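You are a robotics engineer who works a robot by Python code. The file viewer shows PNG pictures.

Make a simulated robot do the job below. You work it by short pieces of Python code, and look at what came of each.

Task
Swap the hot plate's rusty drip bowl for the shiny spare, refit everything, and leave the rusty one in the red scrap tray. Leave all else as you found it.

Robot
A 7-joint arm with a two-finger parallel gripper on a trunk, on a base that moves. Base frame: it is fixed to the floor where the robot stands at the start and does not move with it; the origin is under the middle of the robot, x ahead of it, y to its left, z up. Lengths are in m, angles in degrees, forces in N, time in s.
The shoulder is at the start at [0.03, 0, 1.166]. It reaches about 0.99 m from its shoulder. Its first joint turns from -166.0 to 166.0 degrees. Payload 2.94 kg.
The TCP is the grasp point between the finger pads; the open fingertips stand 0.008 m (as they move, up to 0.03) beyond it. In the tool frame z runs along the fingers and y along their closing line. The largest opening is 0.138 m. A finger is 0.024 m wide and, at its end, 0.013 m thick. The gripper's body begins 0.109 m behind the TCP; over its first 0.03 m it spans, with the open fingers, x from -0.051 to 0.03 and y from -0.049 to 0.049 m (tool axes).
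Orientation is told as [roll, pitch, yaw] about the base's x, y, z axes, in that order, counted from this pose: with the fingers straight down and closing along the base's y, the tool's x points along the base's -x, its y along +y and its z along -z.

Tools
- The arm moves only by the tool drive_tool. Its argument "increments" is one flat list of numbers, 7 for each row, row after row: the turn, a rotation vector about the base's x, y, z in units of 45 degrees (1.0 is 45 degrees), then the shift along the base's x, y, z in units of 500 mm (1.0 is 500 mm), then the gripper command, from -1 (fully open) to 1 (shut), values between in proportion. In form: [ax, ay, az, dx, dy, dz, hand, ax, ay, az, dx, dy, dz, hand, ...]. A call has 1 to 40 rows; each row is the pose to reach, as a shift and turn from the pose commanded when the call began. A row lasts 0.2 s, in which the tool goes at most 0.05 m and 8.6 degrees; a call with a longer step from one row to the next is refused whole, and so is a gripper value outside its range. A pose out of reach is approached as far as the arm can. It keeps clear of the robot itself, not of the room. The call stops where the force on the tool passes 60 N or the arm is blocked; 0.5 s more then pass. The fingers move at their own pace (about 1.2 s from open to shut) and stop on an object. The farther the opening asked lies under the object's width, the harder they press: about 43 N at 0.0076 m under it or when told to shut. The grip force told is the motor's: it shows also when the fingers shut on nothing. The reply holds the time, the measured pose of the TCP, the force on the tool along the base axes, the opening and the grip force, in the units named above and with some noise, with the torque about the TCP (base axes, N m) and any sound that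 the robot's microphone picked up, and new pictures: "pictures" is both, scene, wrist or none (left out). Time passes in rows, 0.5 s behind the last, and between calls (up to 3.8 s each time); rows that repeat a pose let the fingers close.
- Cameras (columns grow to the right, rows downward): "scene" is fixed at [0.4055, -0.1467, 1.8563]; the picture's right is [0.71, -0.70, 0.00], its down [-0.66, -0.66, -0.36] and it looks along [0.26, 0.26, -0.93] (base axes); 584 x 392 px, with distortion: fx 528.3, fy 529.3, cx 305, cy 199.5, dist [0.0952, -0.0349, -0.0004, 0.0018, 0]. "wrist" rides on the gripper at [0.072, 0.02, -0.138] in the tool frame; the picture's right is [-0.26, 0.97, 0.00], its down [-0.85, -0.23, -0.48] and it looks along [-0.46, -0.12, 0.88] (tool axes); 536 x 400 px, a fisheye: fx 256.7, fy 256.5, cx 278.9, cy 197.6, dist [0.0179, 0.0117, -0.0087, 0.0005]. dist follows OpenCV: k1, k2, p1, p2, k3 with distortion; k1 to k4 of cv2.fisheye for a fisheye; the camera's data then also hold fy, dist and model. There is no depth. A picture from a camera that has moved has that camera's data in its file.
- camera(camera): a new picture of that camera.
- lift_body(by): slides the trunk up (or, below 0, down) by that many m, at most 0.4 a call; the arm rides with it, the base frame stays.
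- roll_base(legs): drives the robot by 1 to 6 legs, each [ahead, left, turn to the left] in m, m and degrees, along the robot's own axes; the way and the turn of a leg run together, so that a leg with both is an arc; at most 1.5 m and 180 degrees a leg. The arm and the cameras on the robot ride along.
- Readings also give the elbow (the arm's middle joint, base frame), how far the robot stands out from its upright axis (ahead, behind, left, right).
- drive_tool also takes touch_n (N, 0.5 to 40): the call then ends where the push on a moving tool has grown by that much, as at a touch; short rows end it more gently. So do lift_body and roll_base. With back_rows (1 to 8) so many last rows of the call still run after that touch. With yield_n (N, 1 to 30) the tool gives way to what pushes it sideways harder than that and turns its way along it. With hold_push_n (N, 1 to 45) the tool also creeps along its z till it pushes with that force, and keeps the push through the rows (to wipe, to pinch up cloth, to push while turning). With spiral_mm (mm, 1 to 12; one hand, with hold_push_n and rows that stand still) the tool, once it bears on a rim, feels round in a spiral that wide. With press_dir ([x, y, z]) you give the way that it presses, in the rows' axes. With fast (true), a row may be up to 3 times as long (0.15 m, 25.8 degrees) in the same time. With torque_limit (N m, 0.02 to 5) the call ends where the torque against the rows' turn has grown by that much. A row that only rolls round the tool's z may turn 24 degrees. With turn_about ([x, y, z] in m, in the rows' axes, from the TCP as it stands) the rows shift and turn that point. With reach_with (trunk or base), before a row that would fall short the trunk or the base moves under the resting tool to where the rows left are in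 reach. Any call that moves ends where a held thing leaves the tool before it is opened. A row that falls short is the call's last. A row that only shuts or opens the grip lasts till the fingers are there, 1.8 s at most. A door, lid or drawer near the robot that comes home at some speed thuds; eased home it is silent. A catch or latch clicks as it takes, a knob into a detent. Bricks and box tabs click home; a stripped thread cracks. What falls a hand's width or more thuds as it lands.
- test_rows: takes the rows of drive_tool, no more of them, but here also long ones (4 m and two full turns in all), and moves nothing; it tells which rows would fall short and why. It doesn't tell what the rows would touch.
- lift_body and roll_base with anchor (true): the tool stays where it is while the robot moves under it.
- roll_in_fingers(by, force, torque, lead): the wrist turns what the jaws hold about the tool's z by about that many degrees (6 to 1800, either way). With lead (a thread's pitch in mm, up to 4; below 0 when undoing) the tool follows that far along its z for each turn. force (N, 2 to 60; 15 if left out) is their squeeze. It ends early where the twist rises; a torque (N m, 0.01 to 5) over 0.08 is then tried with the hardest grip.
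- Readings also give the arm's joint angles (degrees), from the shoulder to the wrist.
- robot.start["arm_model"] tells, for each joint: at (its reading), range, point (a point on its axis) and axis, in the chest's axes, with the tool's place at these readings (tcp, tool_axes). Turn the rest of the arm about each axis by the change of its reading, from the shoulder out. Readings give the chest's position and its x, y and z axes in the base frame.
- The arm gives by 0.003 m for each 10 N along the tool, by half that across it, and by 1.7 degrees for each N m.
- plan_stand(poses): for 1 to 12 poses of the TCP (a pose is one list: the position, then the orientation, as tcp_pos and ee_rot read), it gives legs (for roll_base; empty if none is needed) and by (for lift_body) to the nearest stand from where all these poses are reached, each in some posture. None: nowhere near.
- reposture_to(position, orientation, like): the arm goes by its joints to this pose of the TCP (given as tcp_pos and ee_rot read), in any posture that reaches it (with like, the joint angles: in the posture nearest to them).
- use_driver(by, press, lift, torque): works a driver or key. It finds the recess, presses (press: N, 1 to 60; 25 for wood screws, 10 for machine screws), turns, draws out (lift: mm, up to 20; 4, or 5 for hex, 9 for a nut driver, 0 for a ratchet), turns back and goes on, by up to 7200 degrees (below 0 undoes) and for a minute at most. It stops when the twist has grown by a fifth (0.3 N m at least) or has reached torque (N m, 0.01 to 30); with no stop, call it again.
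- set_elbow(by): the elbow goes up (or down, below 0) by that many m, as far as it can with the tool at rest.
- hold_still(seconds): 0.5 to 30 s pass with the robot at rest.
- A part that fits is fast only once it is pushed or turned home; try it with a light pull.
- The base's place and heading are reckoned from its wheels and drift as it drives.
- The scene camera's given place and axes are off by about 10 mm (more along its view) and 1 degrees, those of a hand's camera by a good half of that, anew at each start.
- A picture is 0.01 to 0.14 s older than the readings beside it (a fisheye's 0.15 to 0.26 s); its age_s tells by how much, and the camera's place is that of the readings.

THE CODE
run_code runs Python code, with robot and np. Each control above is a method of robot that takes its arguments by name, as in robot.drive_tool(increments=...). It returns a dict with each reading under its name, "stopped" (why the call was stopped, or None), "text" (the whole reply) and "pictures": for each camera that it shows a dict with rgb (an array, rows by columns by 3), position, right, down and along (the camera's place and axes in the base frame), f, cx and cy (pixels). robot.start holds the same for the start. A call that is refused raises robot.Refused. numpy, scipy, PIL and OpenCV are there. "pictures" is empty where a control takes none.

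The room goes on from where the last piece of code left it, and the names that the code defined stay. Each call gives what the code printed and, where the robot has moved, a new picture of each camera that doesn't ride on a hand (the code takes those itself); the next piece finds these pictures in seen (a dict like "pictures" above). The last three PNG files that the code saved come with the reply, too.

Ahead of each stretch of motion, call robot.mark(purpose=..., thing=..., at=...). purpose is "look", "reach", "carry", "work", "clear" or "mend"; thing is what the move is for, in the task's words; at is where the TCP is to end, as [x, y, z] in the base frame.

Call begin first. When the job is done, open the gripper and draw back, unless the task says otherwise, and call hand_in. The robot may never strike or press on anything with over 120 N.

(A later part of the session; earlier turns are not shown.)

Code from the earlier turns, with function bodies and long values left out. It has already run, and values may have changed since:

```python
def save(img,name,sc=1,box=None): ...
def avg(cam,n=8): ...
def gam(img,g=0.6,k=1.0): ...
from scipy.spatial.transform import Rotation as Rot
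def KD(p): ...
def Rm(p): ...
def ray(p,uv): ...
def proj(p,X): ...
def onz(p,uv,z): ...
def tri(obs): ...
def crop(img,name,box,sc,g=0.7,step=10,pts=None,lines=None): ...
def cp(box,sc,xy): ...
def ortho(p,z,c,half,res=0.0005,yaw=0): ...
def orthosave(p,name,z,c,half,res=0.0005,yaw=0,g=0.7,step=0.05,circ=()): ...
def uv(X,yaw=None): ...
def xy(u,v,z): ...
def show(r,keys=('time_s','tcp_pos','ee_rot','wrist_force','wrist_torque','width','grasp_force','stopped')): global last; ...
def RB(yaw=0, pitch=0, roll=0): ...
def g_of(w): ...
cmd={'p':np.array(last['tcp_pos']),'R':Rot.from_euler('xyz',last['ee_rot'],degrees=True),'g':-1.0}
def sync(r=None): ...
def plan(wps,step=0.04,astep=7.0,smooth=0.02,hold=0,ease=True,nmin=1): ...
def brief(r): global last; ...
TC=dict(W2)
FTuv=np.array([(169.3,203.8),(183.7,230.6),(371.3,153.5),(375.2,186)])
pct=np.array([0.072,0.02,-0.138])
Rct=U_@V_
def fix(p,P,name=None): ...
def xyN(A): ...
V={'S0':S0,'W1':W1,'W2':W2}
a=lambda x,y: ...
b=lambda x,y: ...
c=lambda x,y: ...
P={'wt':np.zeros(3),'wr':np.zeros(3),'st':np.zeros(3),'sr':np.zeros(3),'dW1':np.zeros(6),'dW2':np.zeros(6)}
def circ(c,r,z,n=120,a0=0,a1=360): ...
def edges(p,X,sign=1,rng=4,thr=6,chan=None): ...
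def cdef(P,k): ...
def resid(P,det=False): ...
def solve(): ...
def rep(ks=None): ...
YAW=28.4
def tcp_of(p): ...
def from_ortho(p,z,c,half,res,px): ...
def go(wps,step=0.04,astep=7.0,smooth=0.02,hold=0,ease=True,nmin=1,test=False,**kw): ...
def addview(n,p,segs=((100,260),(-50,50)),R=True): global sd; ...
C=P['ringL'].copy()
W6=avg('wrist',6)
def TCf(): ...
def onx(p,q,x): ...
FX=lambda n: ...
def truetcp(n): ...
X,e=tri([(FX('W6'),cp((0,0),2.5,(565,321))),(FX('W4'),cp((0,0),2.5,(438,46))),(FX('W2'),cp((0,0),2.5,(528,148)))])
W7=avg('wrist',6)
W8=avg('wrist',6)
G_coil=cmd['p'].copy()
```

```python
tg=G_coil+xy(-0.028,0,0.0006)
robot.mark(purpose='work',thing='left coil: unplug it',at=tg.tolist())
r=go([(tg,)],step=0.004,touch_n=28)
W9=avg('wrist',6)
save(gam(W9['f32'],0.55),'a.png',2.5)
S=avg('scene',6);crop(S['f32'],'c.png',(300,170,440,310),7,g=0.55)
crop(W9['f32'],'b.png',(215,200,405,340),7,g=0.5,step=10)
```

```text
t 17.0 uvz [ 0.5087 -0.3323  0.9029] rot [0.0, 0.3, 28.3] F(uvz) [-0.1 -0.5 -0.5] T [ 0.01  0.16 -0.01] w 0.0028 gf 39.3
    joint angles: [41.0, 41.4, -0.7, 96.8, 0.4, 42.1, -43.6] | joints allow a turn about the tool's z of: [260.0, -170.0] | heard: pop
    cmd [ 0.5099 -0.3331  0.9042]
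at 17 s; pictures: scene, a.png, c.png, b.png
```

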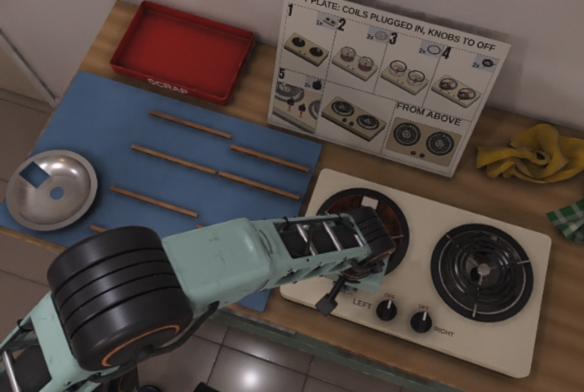

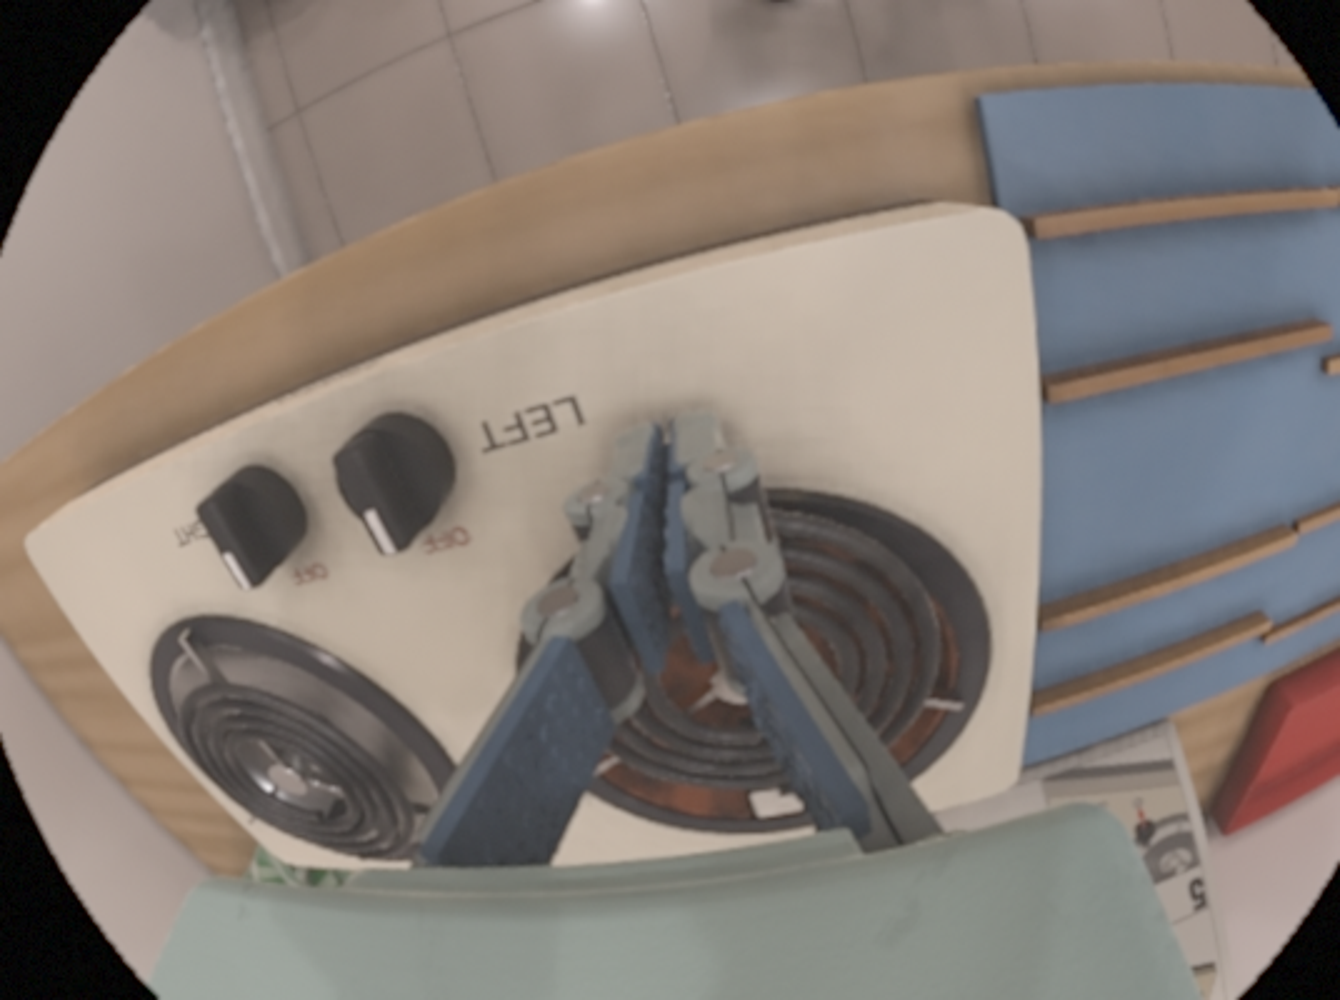

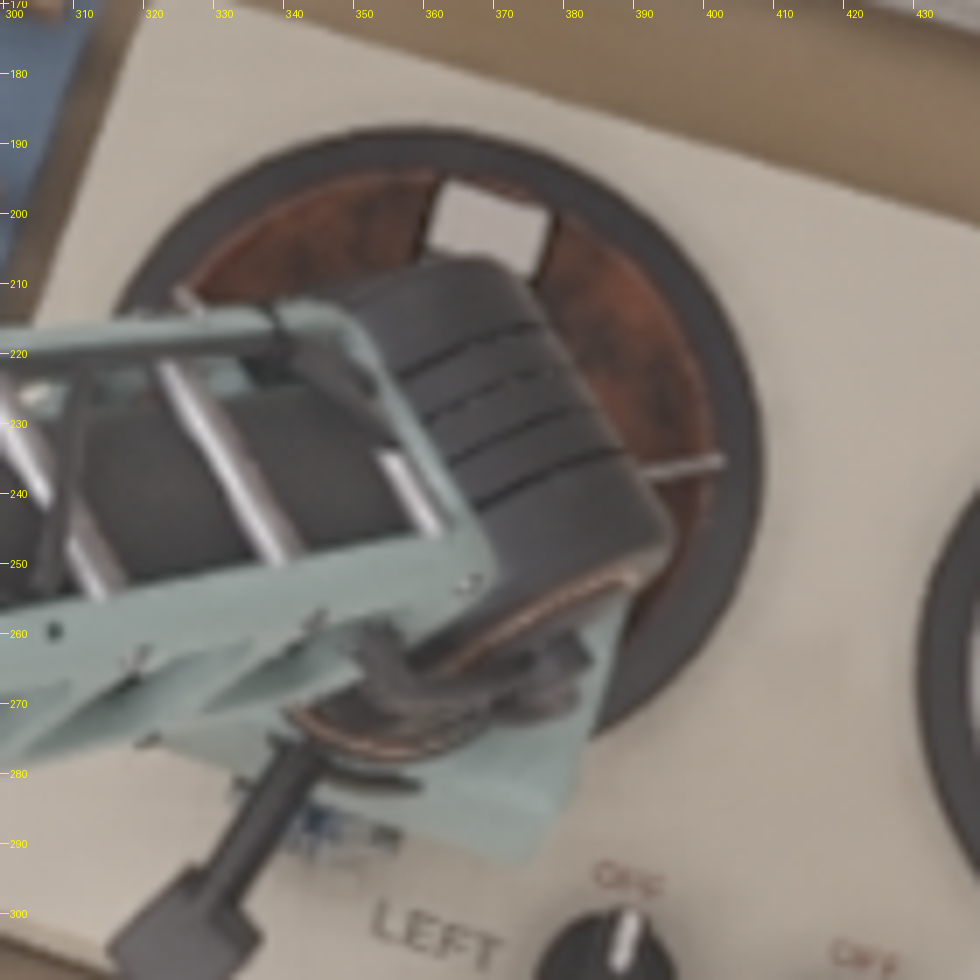

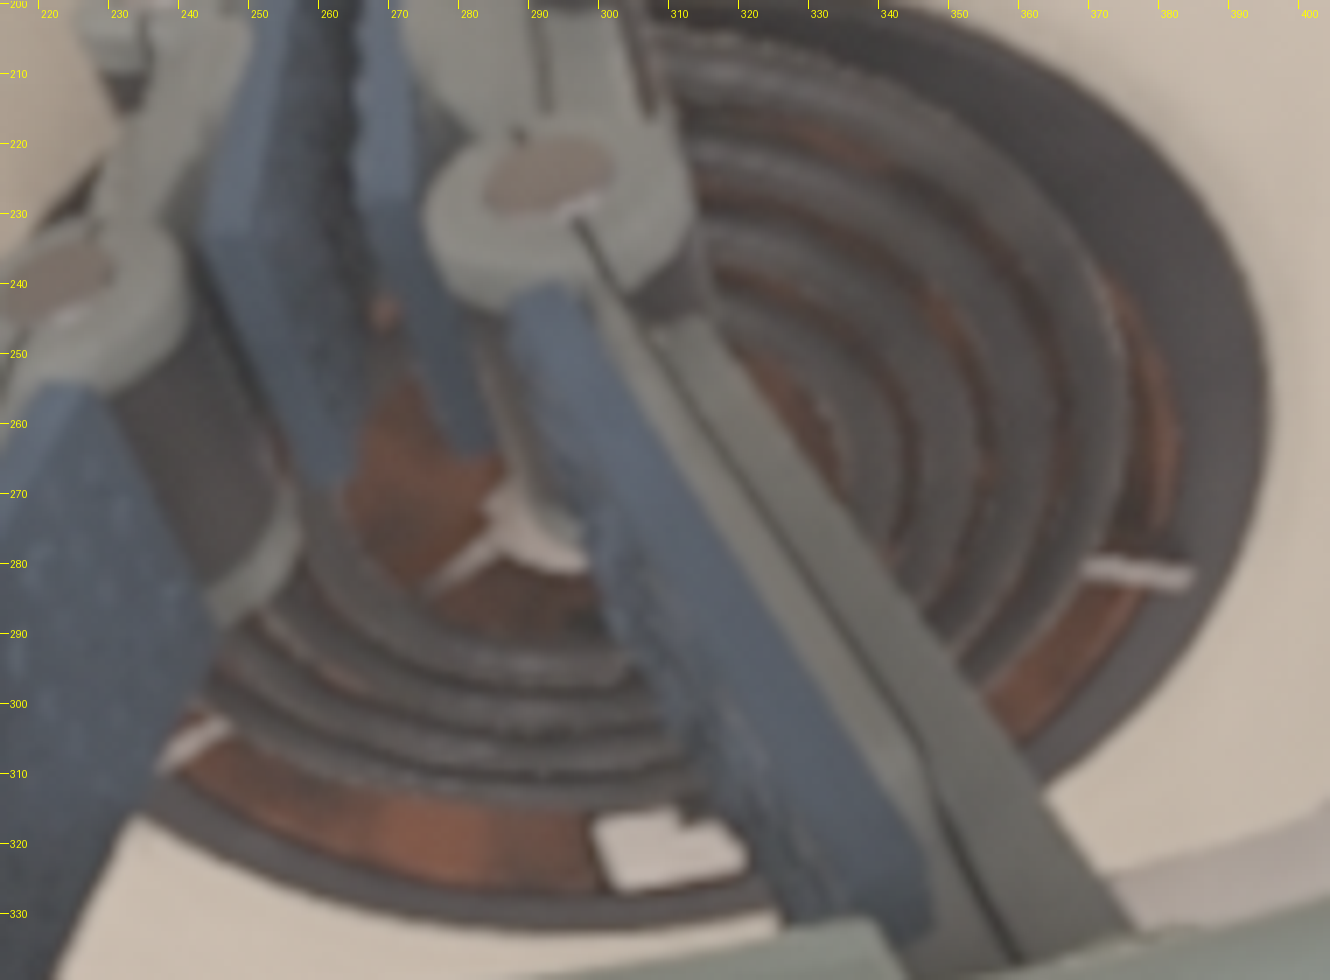

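```python
for k in('a1','a2','a3','a4','a5','a6','a7','a8','b1','b2','b3','b4','b5','b6','za','zb','zm'):print(k,P[k],end='; ')
robot.mark(purpose='carry',thing='left coil, to the rails on the mat',at=xy(0.44,-0.10,0.848).tolist())
r=go([(cmd['p']+xy(-0.004,0,0.035),)],step=0.005,touch_n=4)
W10=avg('wrist',6)
save(gam(W10['f32'],0.55),'a.png',2.5)
crop(W10['f32'],'b.png',(215,200,405,340),7,g=0.5,step=10)
```

```text
a1 [ 0.4783 -0.1908]; a2 [ 0.4782 -0.0097]; a3 [ 0.5454 -0.191 ]; a4 [ 0.545  -0.0091]; a5 [ 0.6712 -0.1903]; a6 [ 0.6712 -0.009 ]; a7 [ 0.7374 -0.1894]; a8 [ 0.7384 -0.009 ]; b1 [ 0.4779 -0.0022]; b2 [0.4779 0.1942]; b3 [ 0.5684 -0.0024]; b4 [0.5684 0.1944]; b5 [ 0.6712 -0.0017]; b6 [ 0.7606 -0.0016]; za [0.8181]; zb [0.813]; zm [0.8011]; t 18.2 uvz [ 0.5077 -0.3328  0.9195] rot [0.0, 0.0, 28.3] F(uvz) [-0.1  0.2 -0.1] T [-0.03  0.01 -0.03] w 0.0 gf 34.3
    joint angles: [41.3, 39.4, -0.5, 97.2, 0.5, 43.4, -44.0] | joints allow a turn about the tool's z of: [260.0, -170.0] | stopped in row 5: the held thing left the tool; the commanded pose is now the measured one
    cmd [ 0.5081 -0.3331  0.9195]
at 18 s; pictures: scene, a.png, b.png
```

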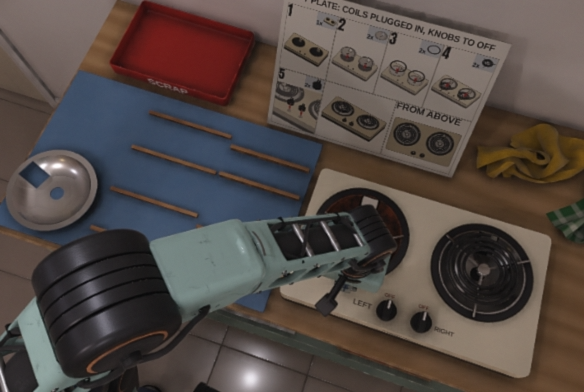

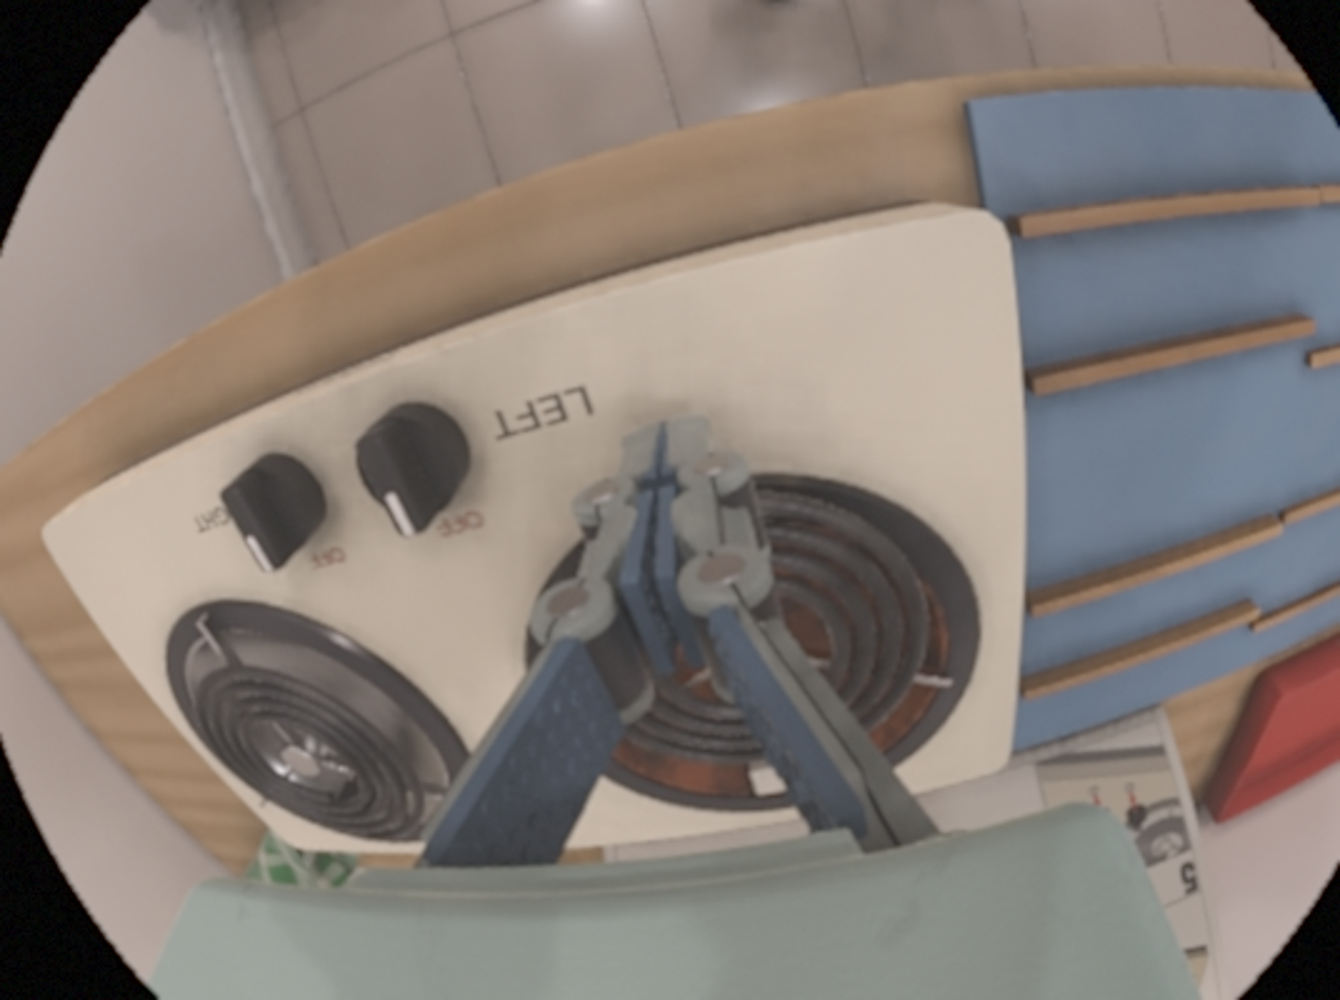

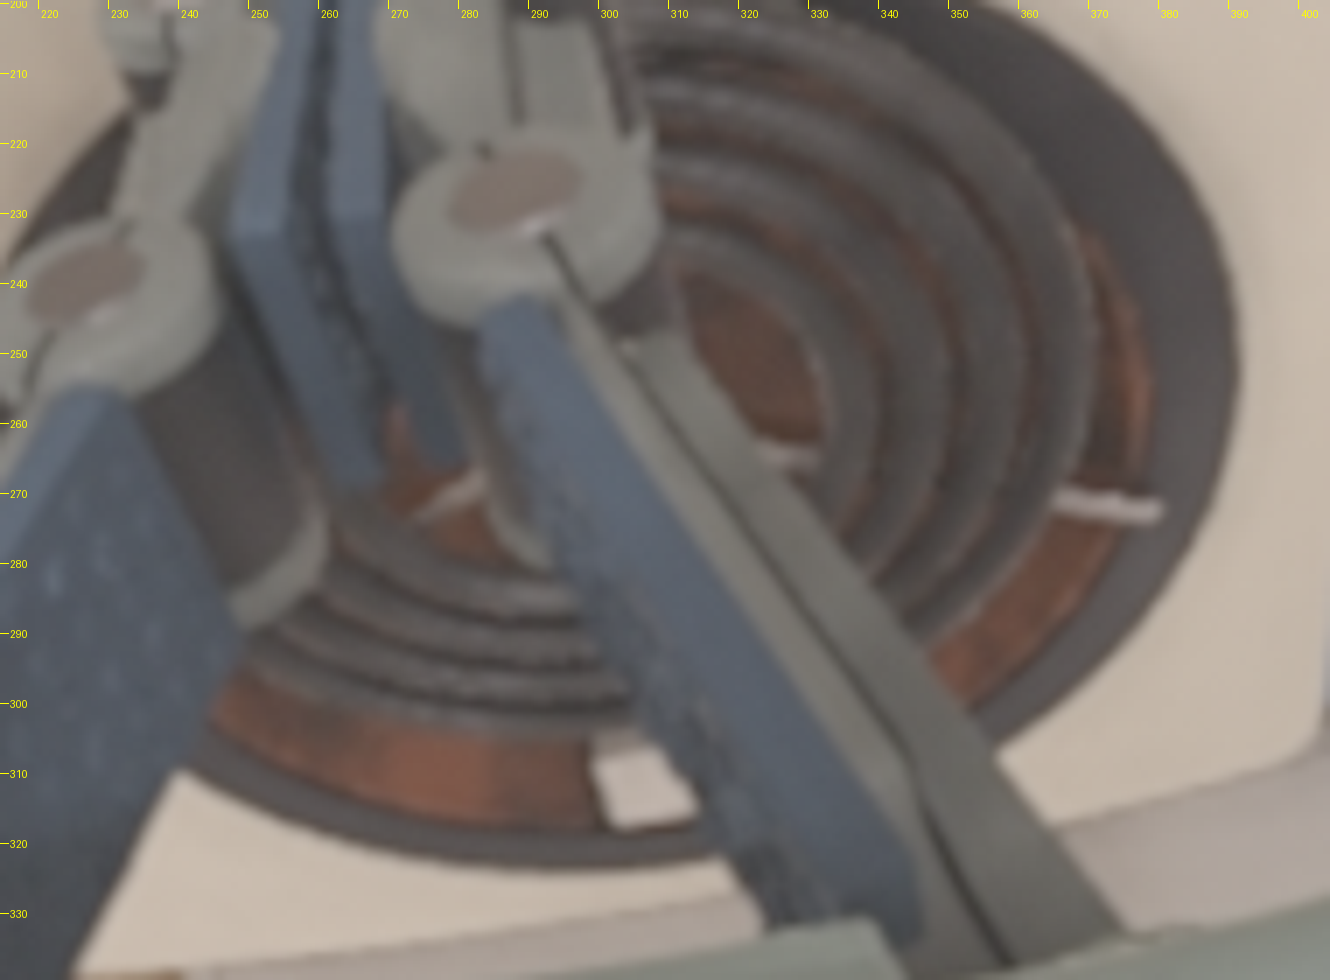

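```python
addview('W10',W10,segs=((55,140),(-55,-5)))
F=FX('W10');print(uv(onz(F,[(380.5,272.5)],0.8765))[0][:2]-C-[0.0455,0.0785])
cc=uv(onz(F,[(380.5,272.5)],0.8765))[0][:2]-[0.0455,0.0785]
dirv=lambda a:np.array([np.cos(np.radians(a)),np.sin(np.radians(a))])
g=cc+0.0505*dirv(120)
robot.mark(purpose='mend',thing='left coil, by its band of turns',at=xy(*g,0.903).tolist())
sync()
r=go([(cmd['p']+xy(0.015,0.012,0.006),RB(8),g_of(0.02)),(xy(*g,0.922),RB(30),g_of(0.05))],step=0.02,astep=6,smooth=0.006)
W11=avg('wrist',6)
save(gam(W11['f32'],0.55),'a.png',2.5)
orthosave(fix(W11,P),'b.png',0.881,xy(*cc,0),(0.11,0.11),0.0002,yaw=YAW,g=0.5,step=0.01)
```

```text
[-0.0285  0.0002]
t 20.0 uvz [ 0.5682 -0.2887  0.9224] rot [0.0, 0.0, 58.4] F(uvz) [-0.1 -0.5  0.5] T [ 0.03  0.04 -0.01] w 0.0497 gf 0.1
    joint angles: [38.7, 41.6, 6.8, 92.6, -6.3, 46.2, -61.1] | joints allow a turn about the tool's z of: [280.0, -150.0]
    cmd [ 0.5684 -0.2892  0.922 ]
at 20 s; pictures: scene, a.png, b.png
```

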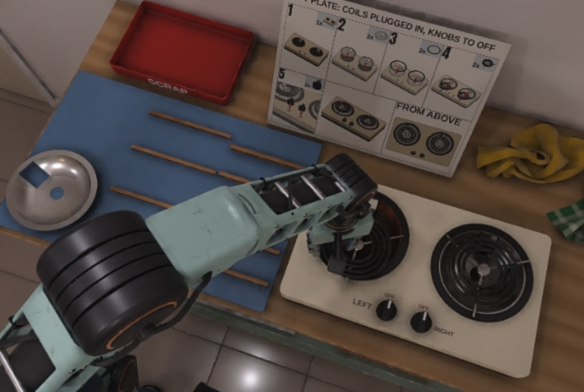

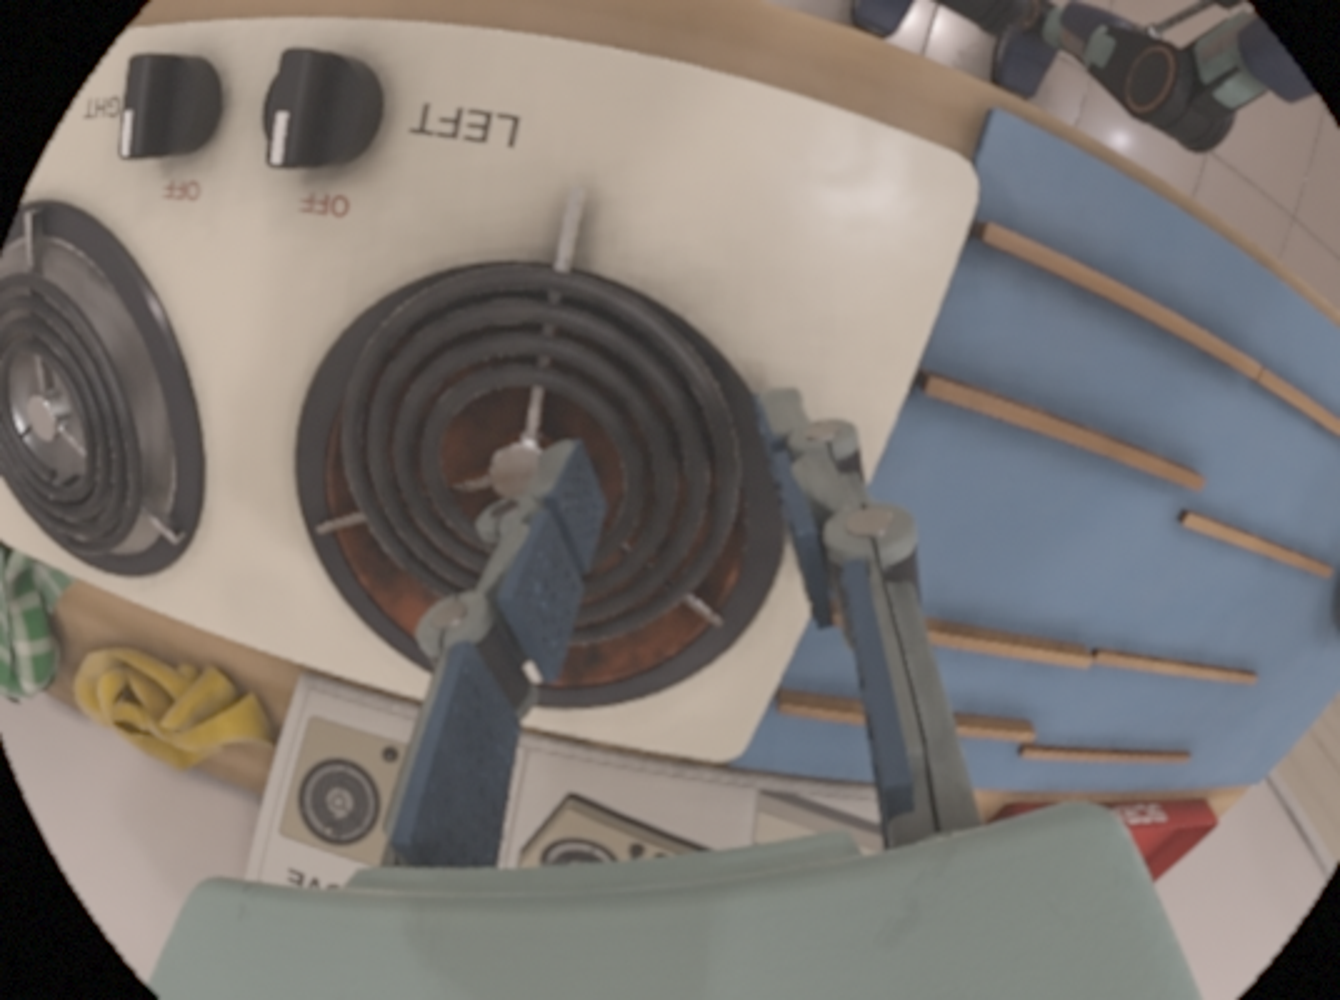

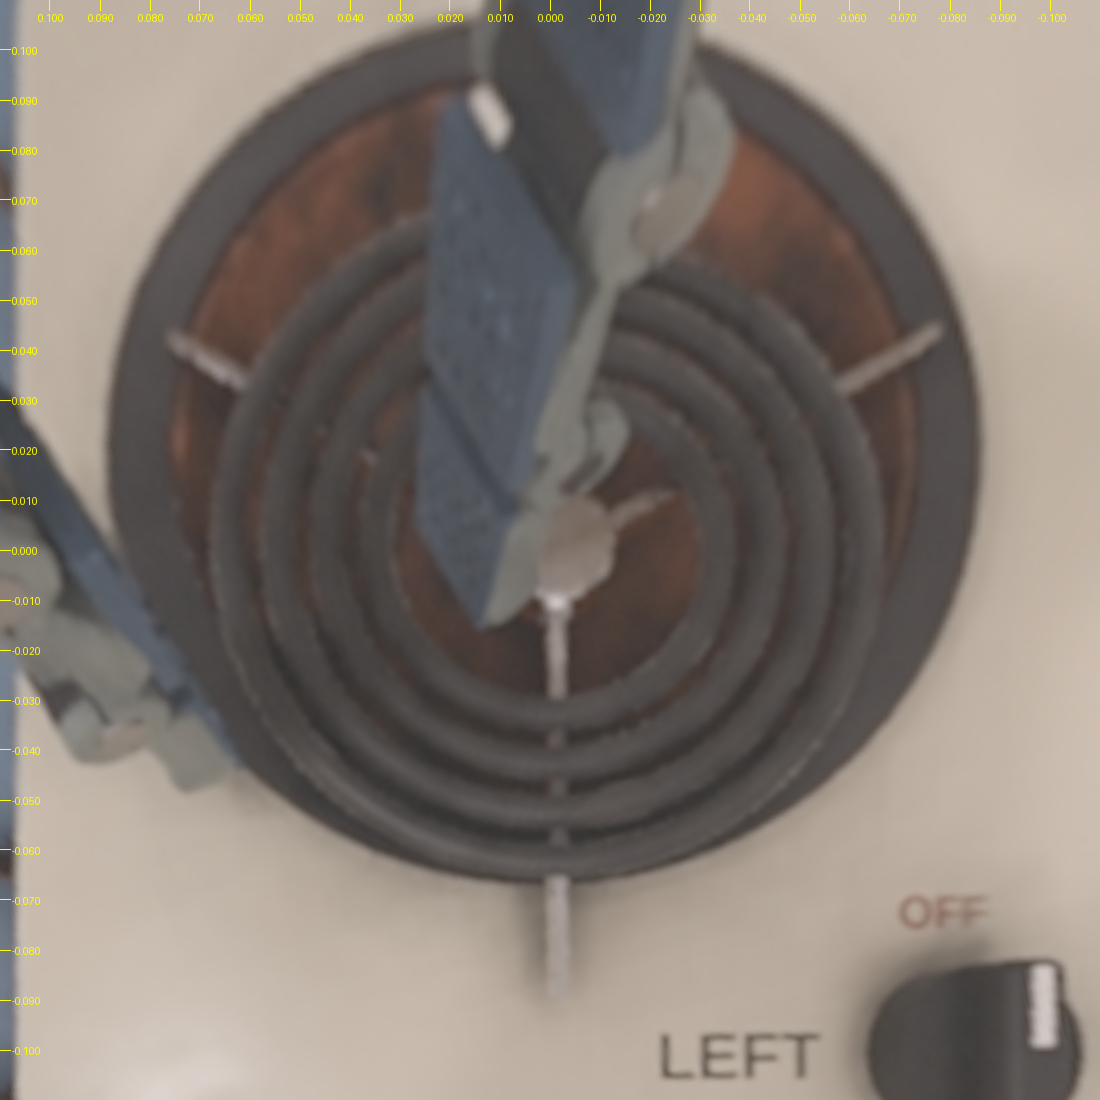

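```python
addview('W11',W11,segs=((15,100),(225,335)))
F=FX('W11')
hubpx=from_ortho(fix(W11,P),0.881,xy(*cc,0),(.11,.11),0.0002,(560,545))
h=uv(onz(F,[hubpx],0.8825))[0];t=truetcp('W11');print(h,t,P['ringL'],uv(cmd['p']))
d=t[:2]-h[:2];print('radial',d@dirv(120),'tang',d@dirv(30))
c1=from_ortho(fix(W11,P),0.881,xy(*cc,0),(.11,.11),0.0002,(478,632));c2=from_ortho(fix(W11,P),0.881,xy(*cc,0),(.11,.11),0.0002,(415,522))
print(onx(TCf(),[c1],0.012),onx(TCf(),[c2],-0.012))
crop(W11['f32'],'a.png',(165,135,265,225),10,g=0.5,step=5,lines=[proj(F,circ(h,0.011,0.8825))])
```

```text
[ 0.5931 -0.3341  0.8825] [ 0.5691 -0.2892  0.9229] [ 0.6223 -0.3331] [[ 0.5684 -0.2892  0.922 ]]
radial 0.0508583405465809 tang 0.0016639378101497096
[[ 0.012  -0.0252  0.0298]] [[-0.012  -0.0254  0.0305]]
at 20 s; pictures: a.png
```

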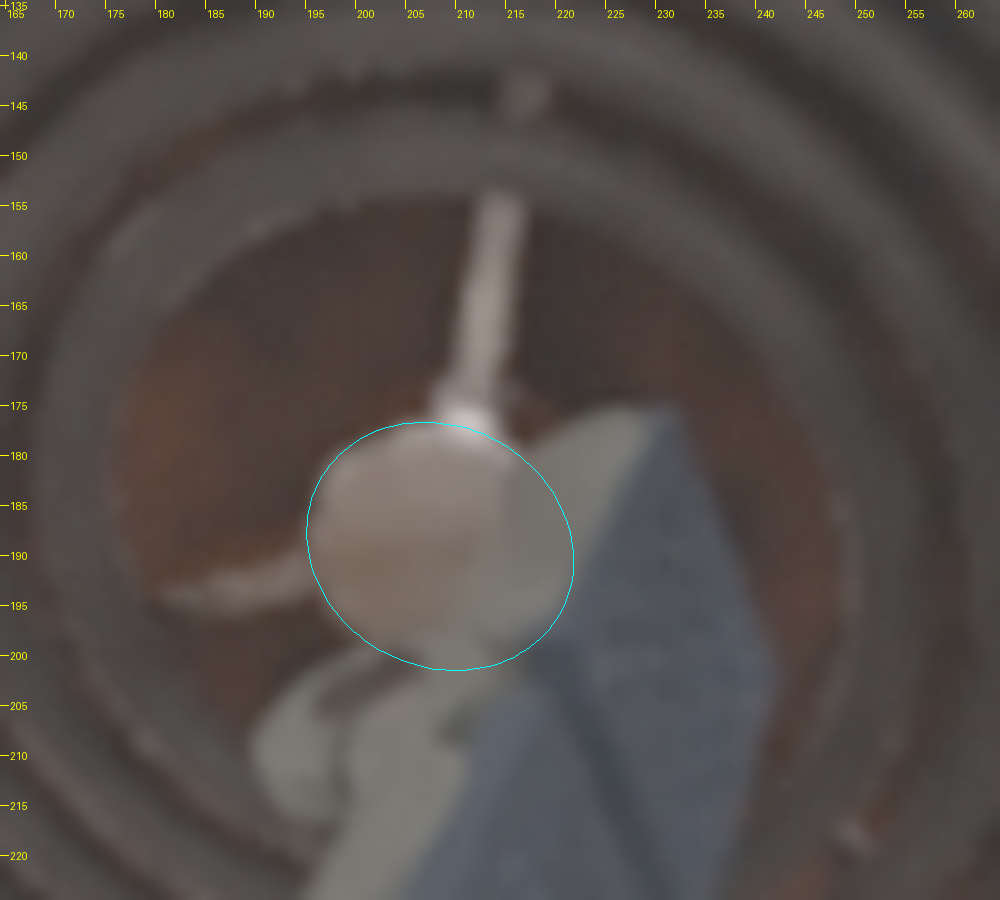

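```python
g2=g-0.0005*dirv(120)-0.0015*dirv(30)
r=go([(xy(*g2,0.917),),(xy(*g2,0.9046),)],step=0.003,smooth=0.001,touch_n=3)
W12=avg('wrist',6)
crop(W12['f32'],'a.png',(95,60,345,300),4.5,g=0.5,step=10)
```

```text
t 21.4 uvz [ 0.5678 -0.2896  0.9167] rot [0.0, 0.0, 58.4] F(uvz) [-0.   1.3 -0.7] T [-0.04  0.05  0.01] w 0.0497 gf 0.0
    joint angles: [38.8, 42.3, 6.7, 92.6, -6.4, 45.6, -61.3] | joints allow a turn about the tool's z of: [280.0, -150.0] | stopped in row 5: the force on the tool changed by as much as was asked; the commanded pose now lies on the row's line, as far along as the tool got
    cmd [ 0.5675 -0.2902  0.9168]
at 21 s; pictures: scene, a.png
```

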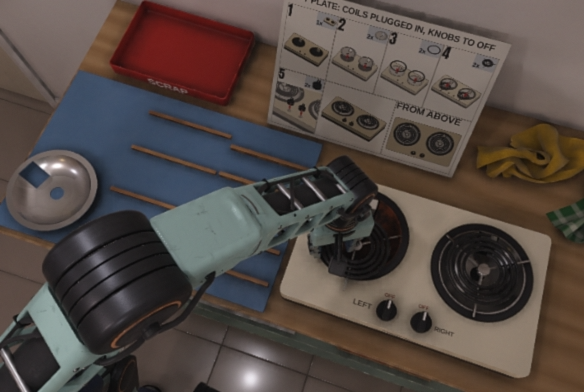

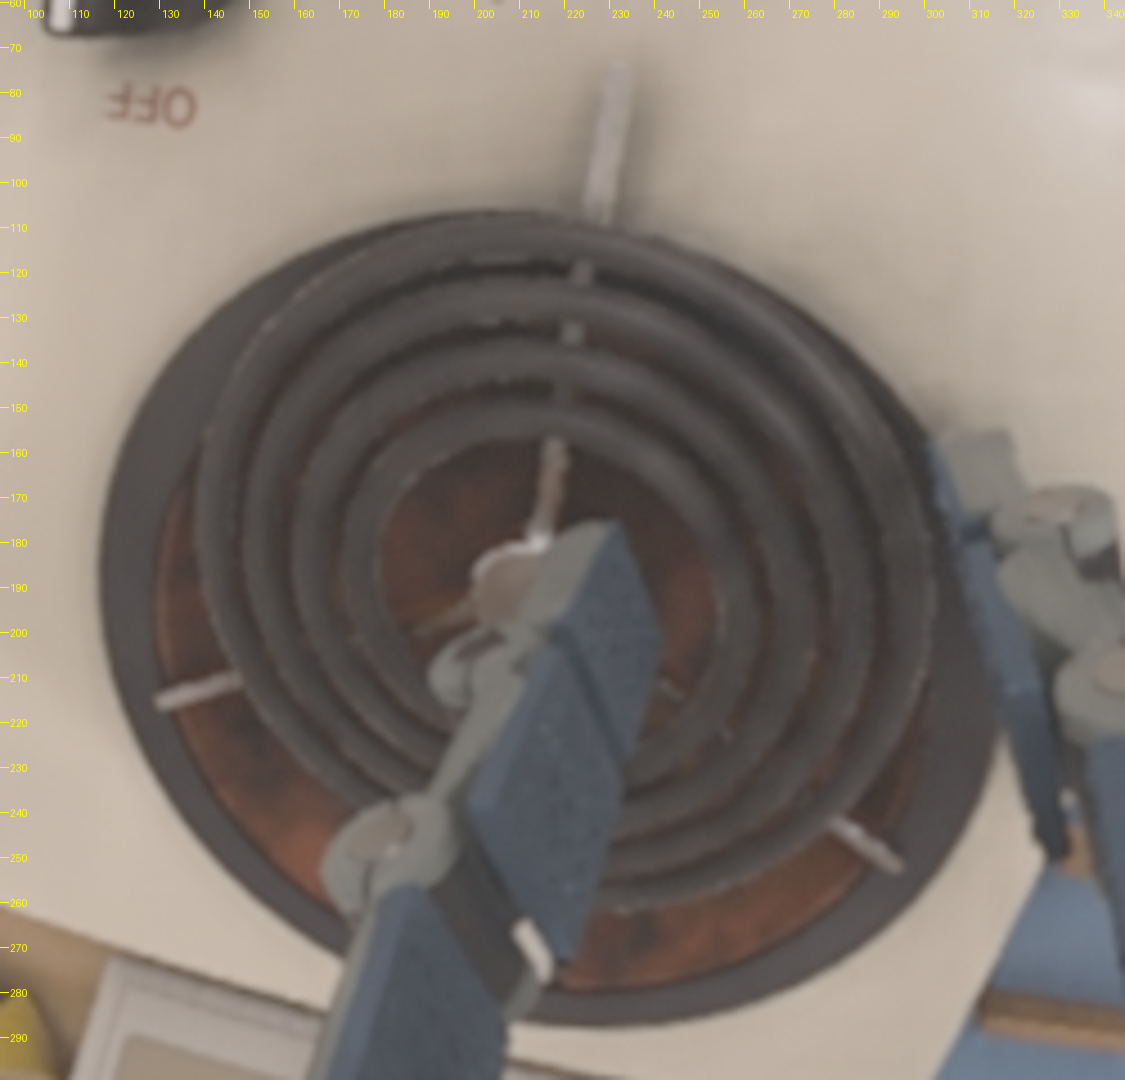

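```python
addview('W12',W12,segs=((15,100),(225,335)));t=truetcp('W12');d=t[:2]-h[:2];print(t,'radial',d@dirv(120),'tang',d@dirv(30))
r=go([(cmd['p']+[0,0,-0.0033],)],step=0.0011,ease=False,hold=3)
def toolFT(r):
    Rt=Rot.from_euler('xyz',r['ee_rot'],degrees=True).as_matrix()@np.diag([-1,1,-1.]);F=np.array(r.get('mean force',r['wrist_force']))
    print('tool F',Rt.T@F,'T',Rt.T@np.array(r['wrist_torque']))
toolFT(r)
W13=avg('wrist',6)
crop(W13['f32'],'a.png',(95,60,345,300),4.5,g=0.5,step=10)
addview('W13',W13,segs=((15,100),(225,335)));t=truetcp('W13');d=t[:2]-h[:2];print(t,'radial',d@dirv(120),'tang',d@dirv(30))
```

```text
[ 0.5683 -0.2919  0.9165] radial 0.048947511394469775 tang -0.00033205996403401033
t 22.8 uvz [ 0.5665 -0.2904  0.9134] rot [0.0, 0.0, 58.4] F(uvz) [ 0.3 -0.4 -0.2] T [-0.02  0.    0.05] w 0.0497 gf 0.0
    mean force: [0.22, 0.03, -0.05] | joint angles: [38.9, 42.5, 6.7, 92.8, -6.4, 45.1, -61.3] | joints allow a turn about the tool's z of: [280.0, -150.0]
    cmd [ 0.5675 -0.2902  0.9135]
tool F [-0.1408 -0.1717  0.05  ] T [ 0.019   0.0118 -0.05  ]
[ 0.5676 -0.2915  0.9129] radial 0.04958677721608724 tang -0.000788034504150897
at 23 s; pictures: scene, a.png
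```

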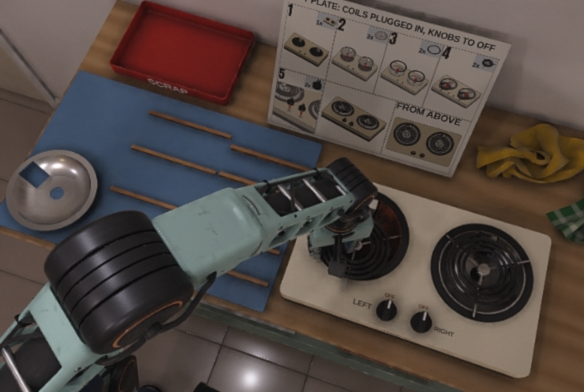

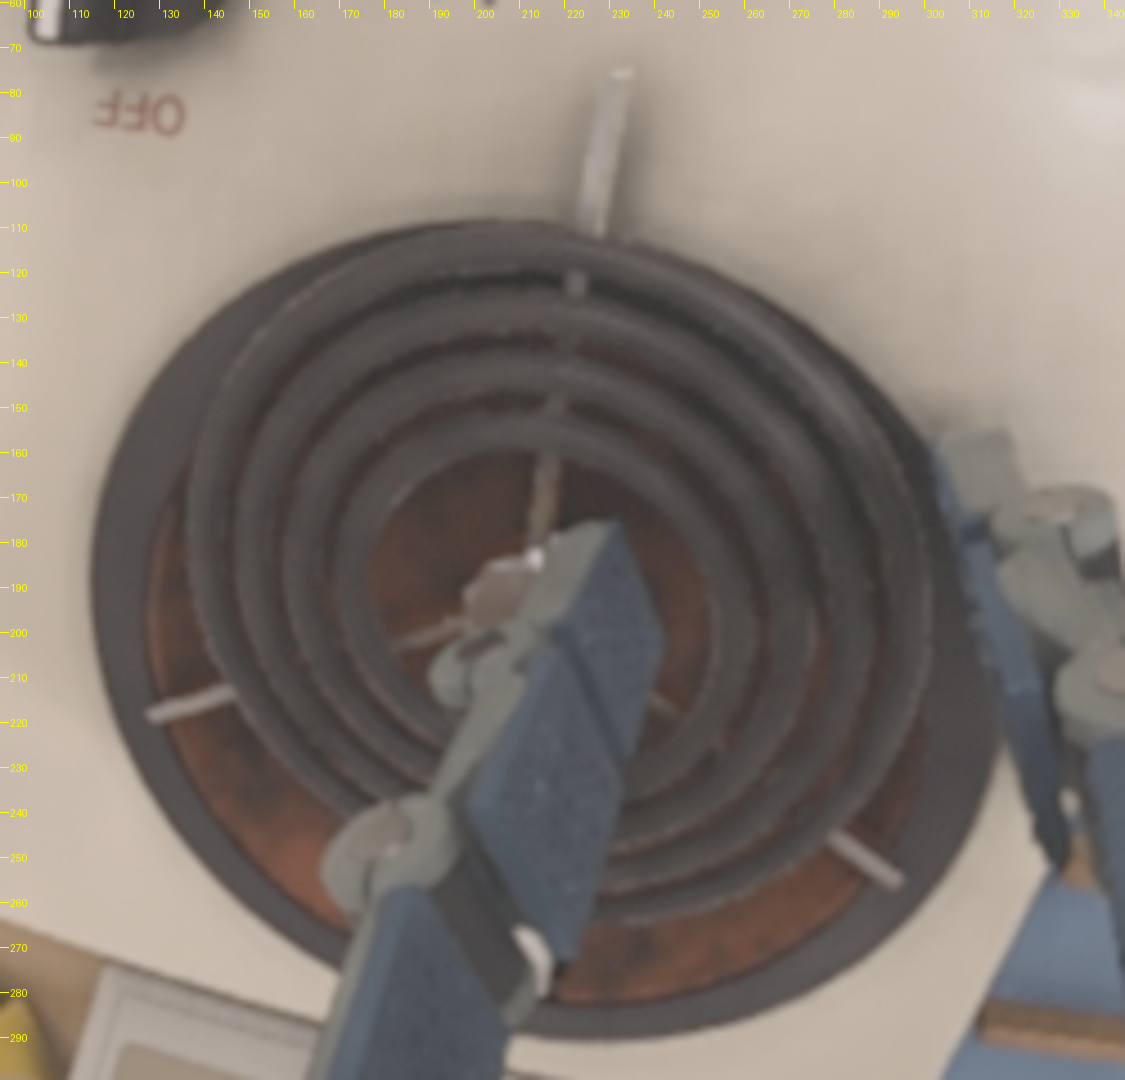

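```python
g3=g2+0.0009*dirv(120)+0.0004*dirv(30)
r=go([(xy(*g3,0.9128),),(xy(*g3,0.9048),)],step=0.0018,smooth=0,ease=False,touch_n=6)
toolFT(r)
W14=avg('wrist',6)
crop(W14['f32'],'a.png',(95,60,345,300),4.5,g=0.5,step=10)
```

```text
t 24.6 uvz [ 0.5673 -0.2891  0.9097] rot [0.0, 0.0, 58.4] F(uvz) [-0.9  1.2  0. ] T [-0.01  0.   -0.04] w 0.0498 gf 0.0
    joint angles: [38.7, 42.8, 6.6, 93.0, -6.5, 44.7, -61.2] | joints allow a turn about the tool's z of: [280.0, -150.0] | stopped in row 6: the force on the tool changed by as much as was asked; the commanded pose now lies on the row's line, as far along as the tool got
    cmd [ 0.5673 -0.2894  0.9097]
tool F [0.2225 1.5068 0.    ] T [0.0052 0.0085 0.04  ]
at 25 s; pictures: scene, a.png
```

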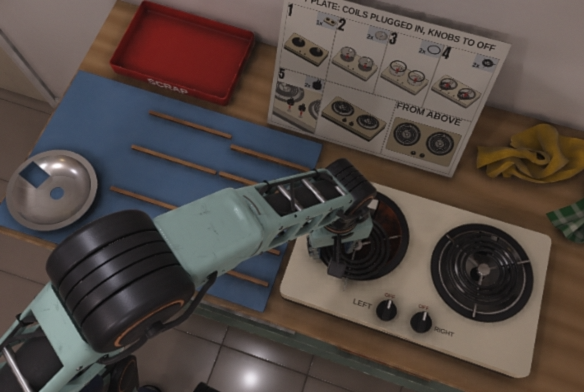

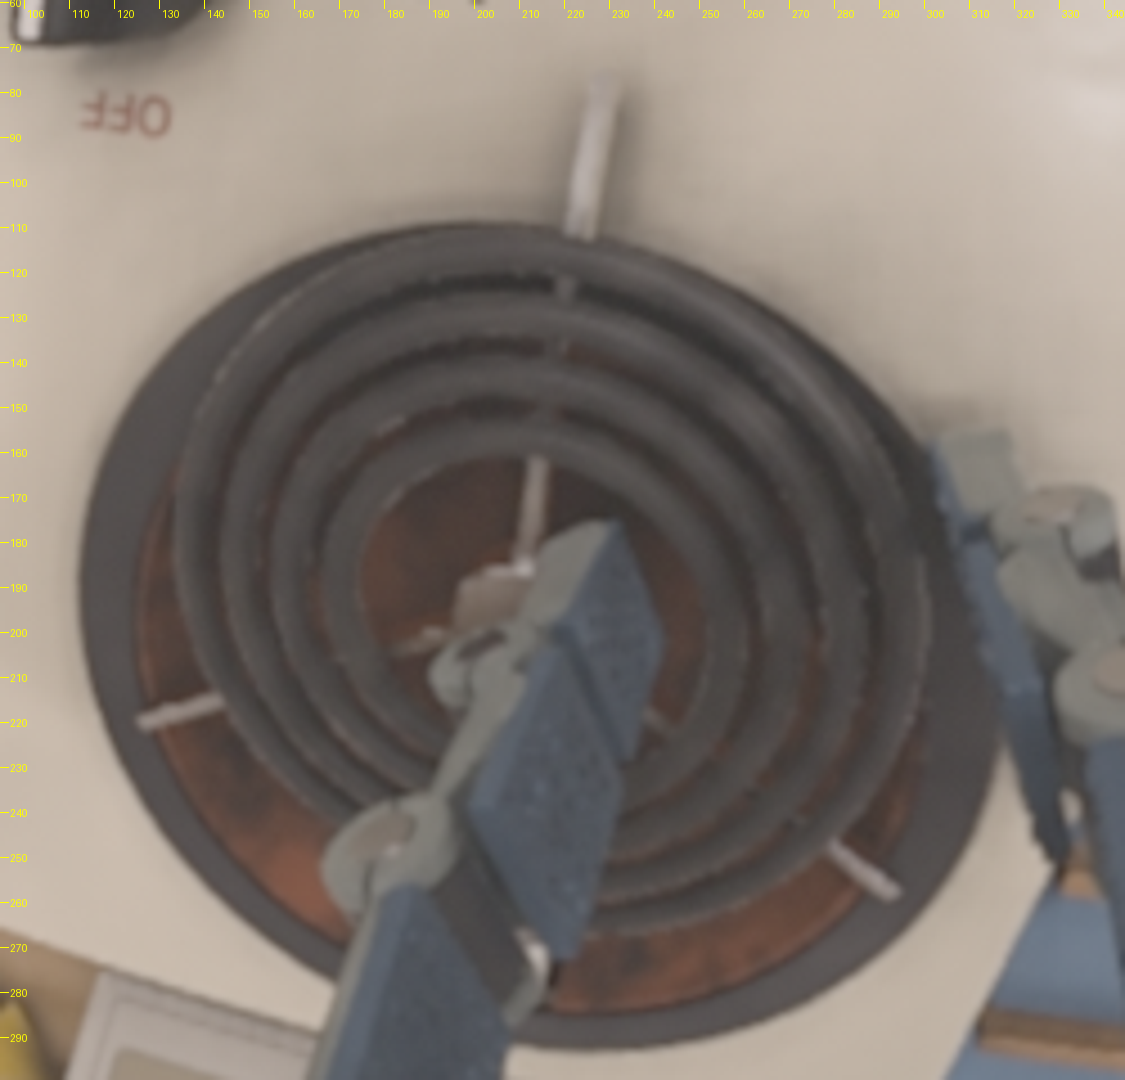

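```python
r=go([(cmd['p']+[0,0,-0.0003],None,g_of(0.046)),(cmd['p']+[0,0,-0.004],)],step=0.001,smooth=0,ease=False,hold=2)
toolFT(r)
W15=avg('wrist',6)
crop(W15['f32'],'a.png',(95,60,345,300),4.5,g=0.5,step=10)
addview('W15',W15,segs=((15,100),(225,335)));t=truetcp('W15');d=t[:2]-h[:2];print(t,'radial',d@dirv(120),'tang',d@dirv(30))
```

```text
t 26.4 uvz [ 0.5669 -0.2897  0.9076] rot [-0.1, 0.0, 58.4] F(uvz) [ 0.4 -0.1  3. ] T [-0.1  -0.05  0.01] w 0.0455 gf 0.1
    mean force: [-0.21, -0.06, 2.87] | joint angles: [38.7, 43.1, 6.6, 93.0, -6.5, 44.2, -61.1] | joints allow a turn about the tool's z of: [280.0, -150.0]
    cmd [ 0.5673 -0.2894  0.9057]
tool F [ 0.1611  0.1424 -2.8703] T [ 0.1081  0.0039 -0.01  ]
[ 0.5674 -0.2908  0.9069] radial 0.050370809882479876 tang -0.0005760769033044458
at 26 s; pictures: scene, a.png
```

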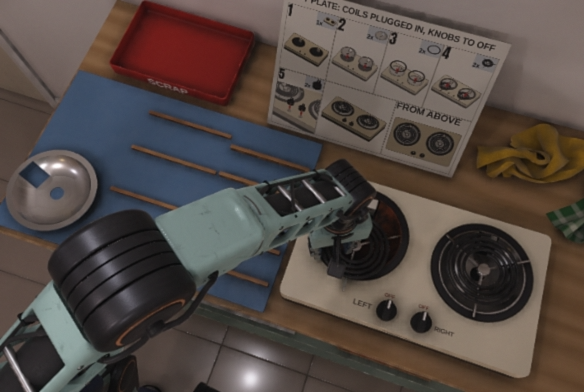

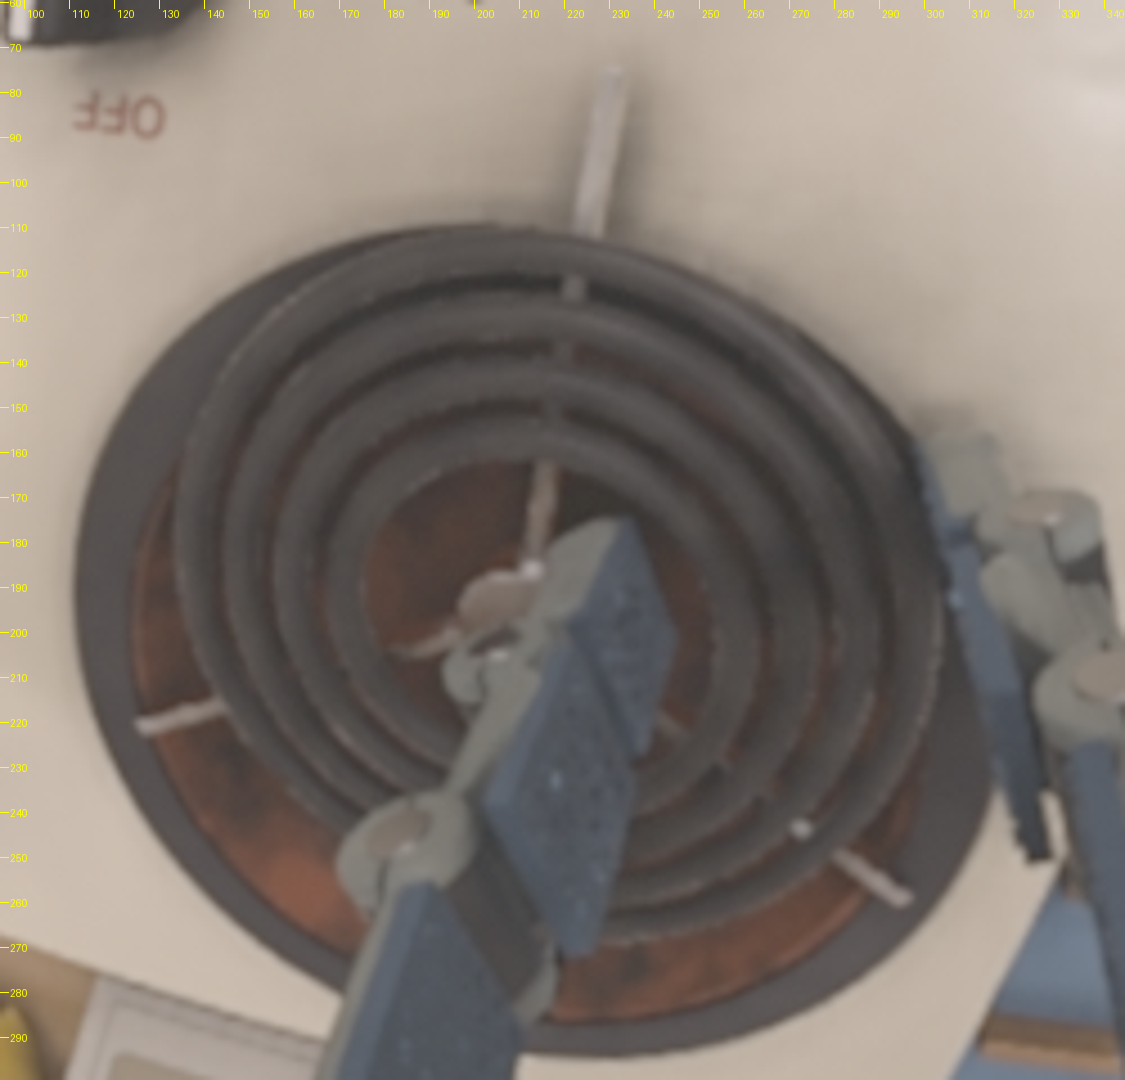

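```python
r=go([(cmd['p']+[0,0,0.0006],None,1.0)],ease=False,hold=1)
toolFT(r)
W16=avg('wrist',6);G2=cmd['p'].copy()
addview('W16',W16,segs=((15,100),(225,335)));print(truetcp('W16'))
orthosave(FX('W16'),'b.png',0.881,xy(*cc,0),(0.11,0.11),0.0002,yaw=YAW,g=0.5,step=0.01)
```

```text
t 27.3 uvz [ 0.5669 -0.2897  0.9073] rot [-0.1, 0.0, 58.6] F(uvz) [-0.3  0.4  0.7] T [-0.06 -0.03  0.04] w 0.0449 gf 42.2
    joint angles: [38.7, 43.0, 6.6, 93.2, -6.6, 44.0, -61.1] | joints allow a turn about the tool's z of: [280.0, -150.0]
    cmd [ 0.5673 -0.2894  0.9063]
tool F [ 0.0898  0.5298 -0.7009] T [ 0.0721  0.0028 -0.04  ]
[ 0.5674 -0.2907  0.9064]
at 27 s; pictures: scene, b.png
```

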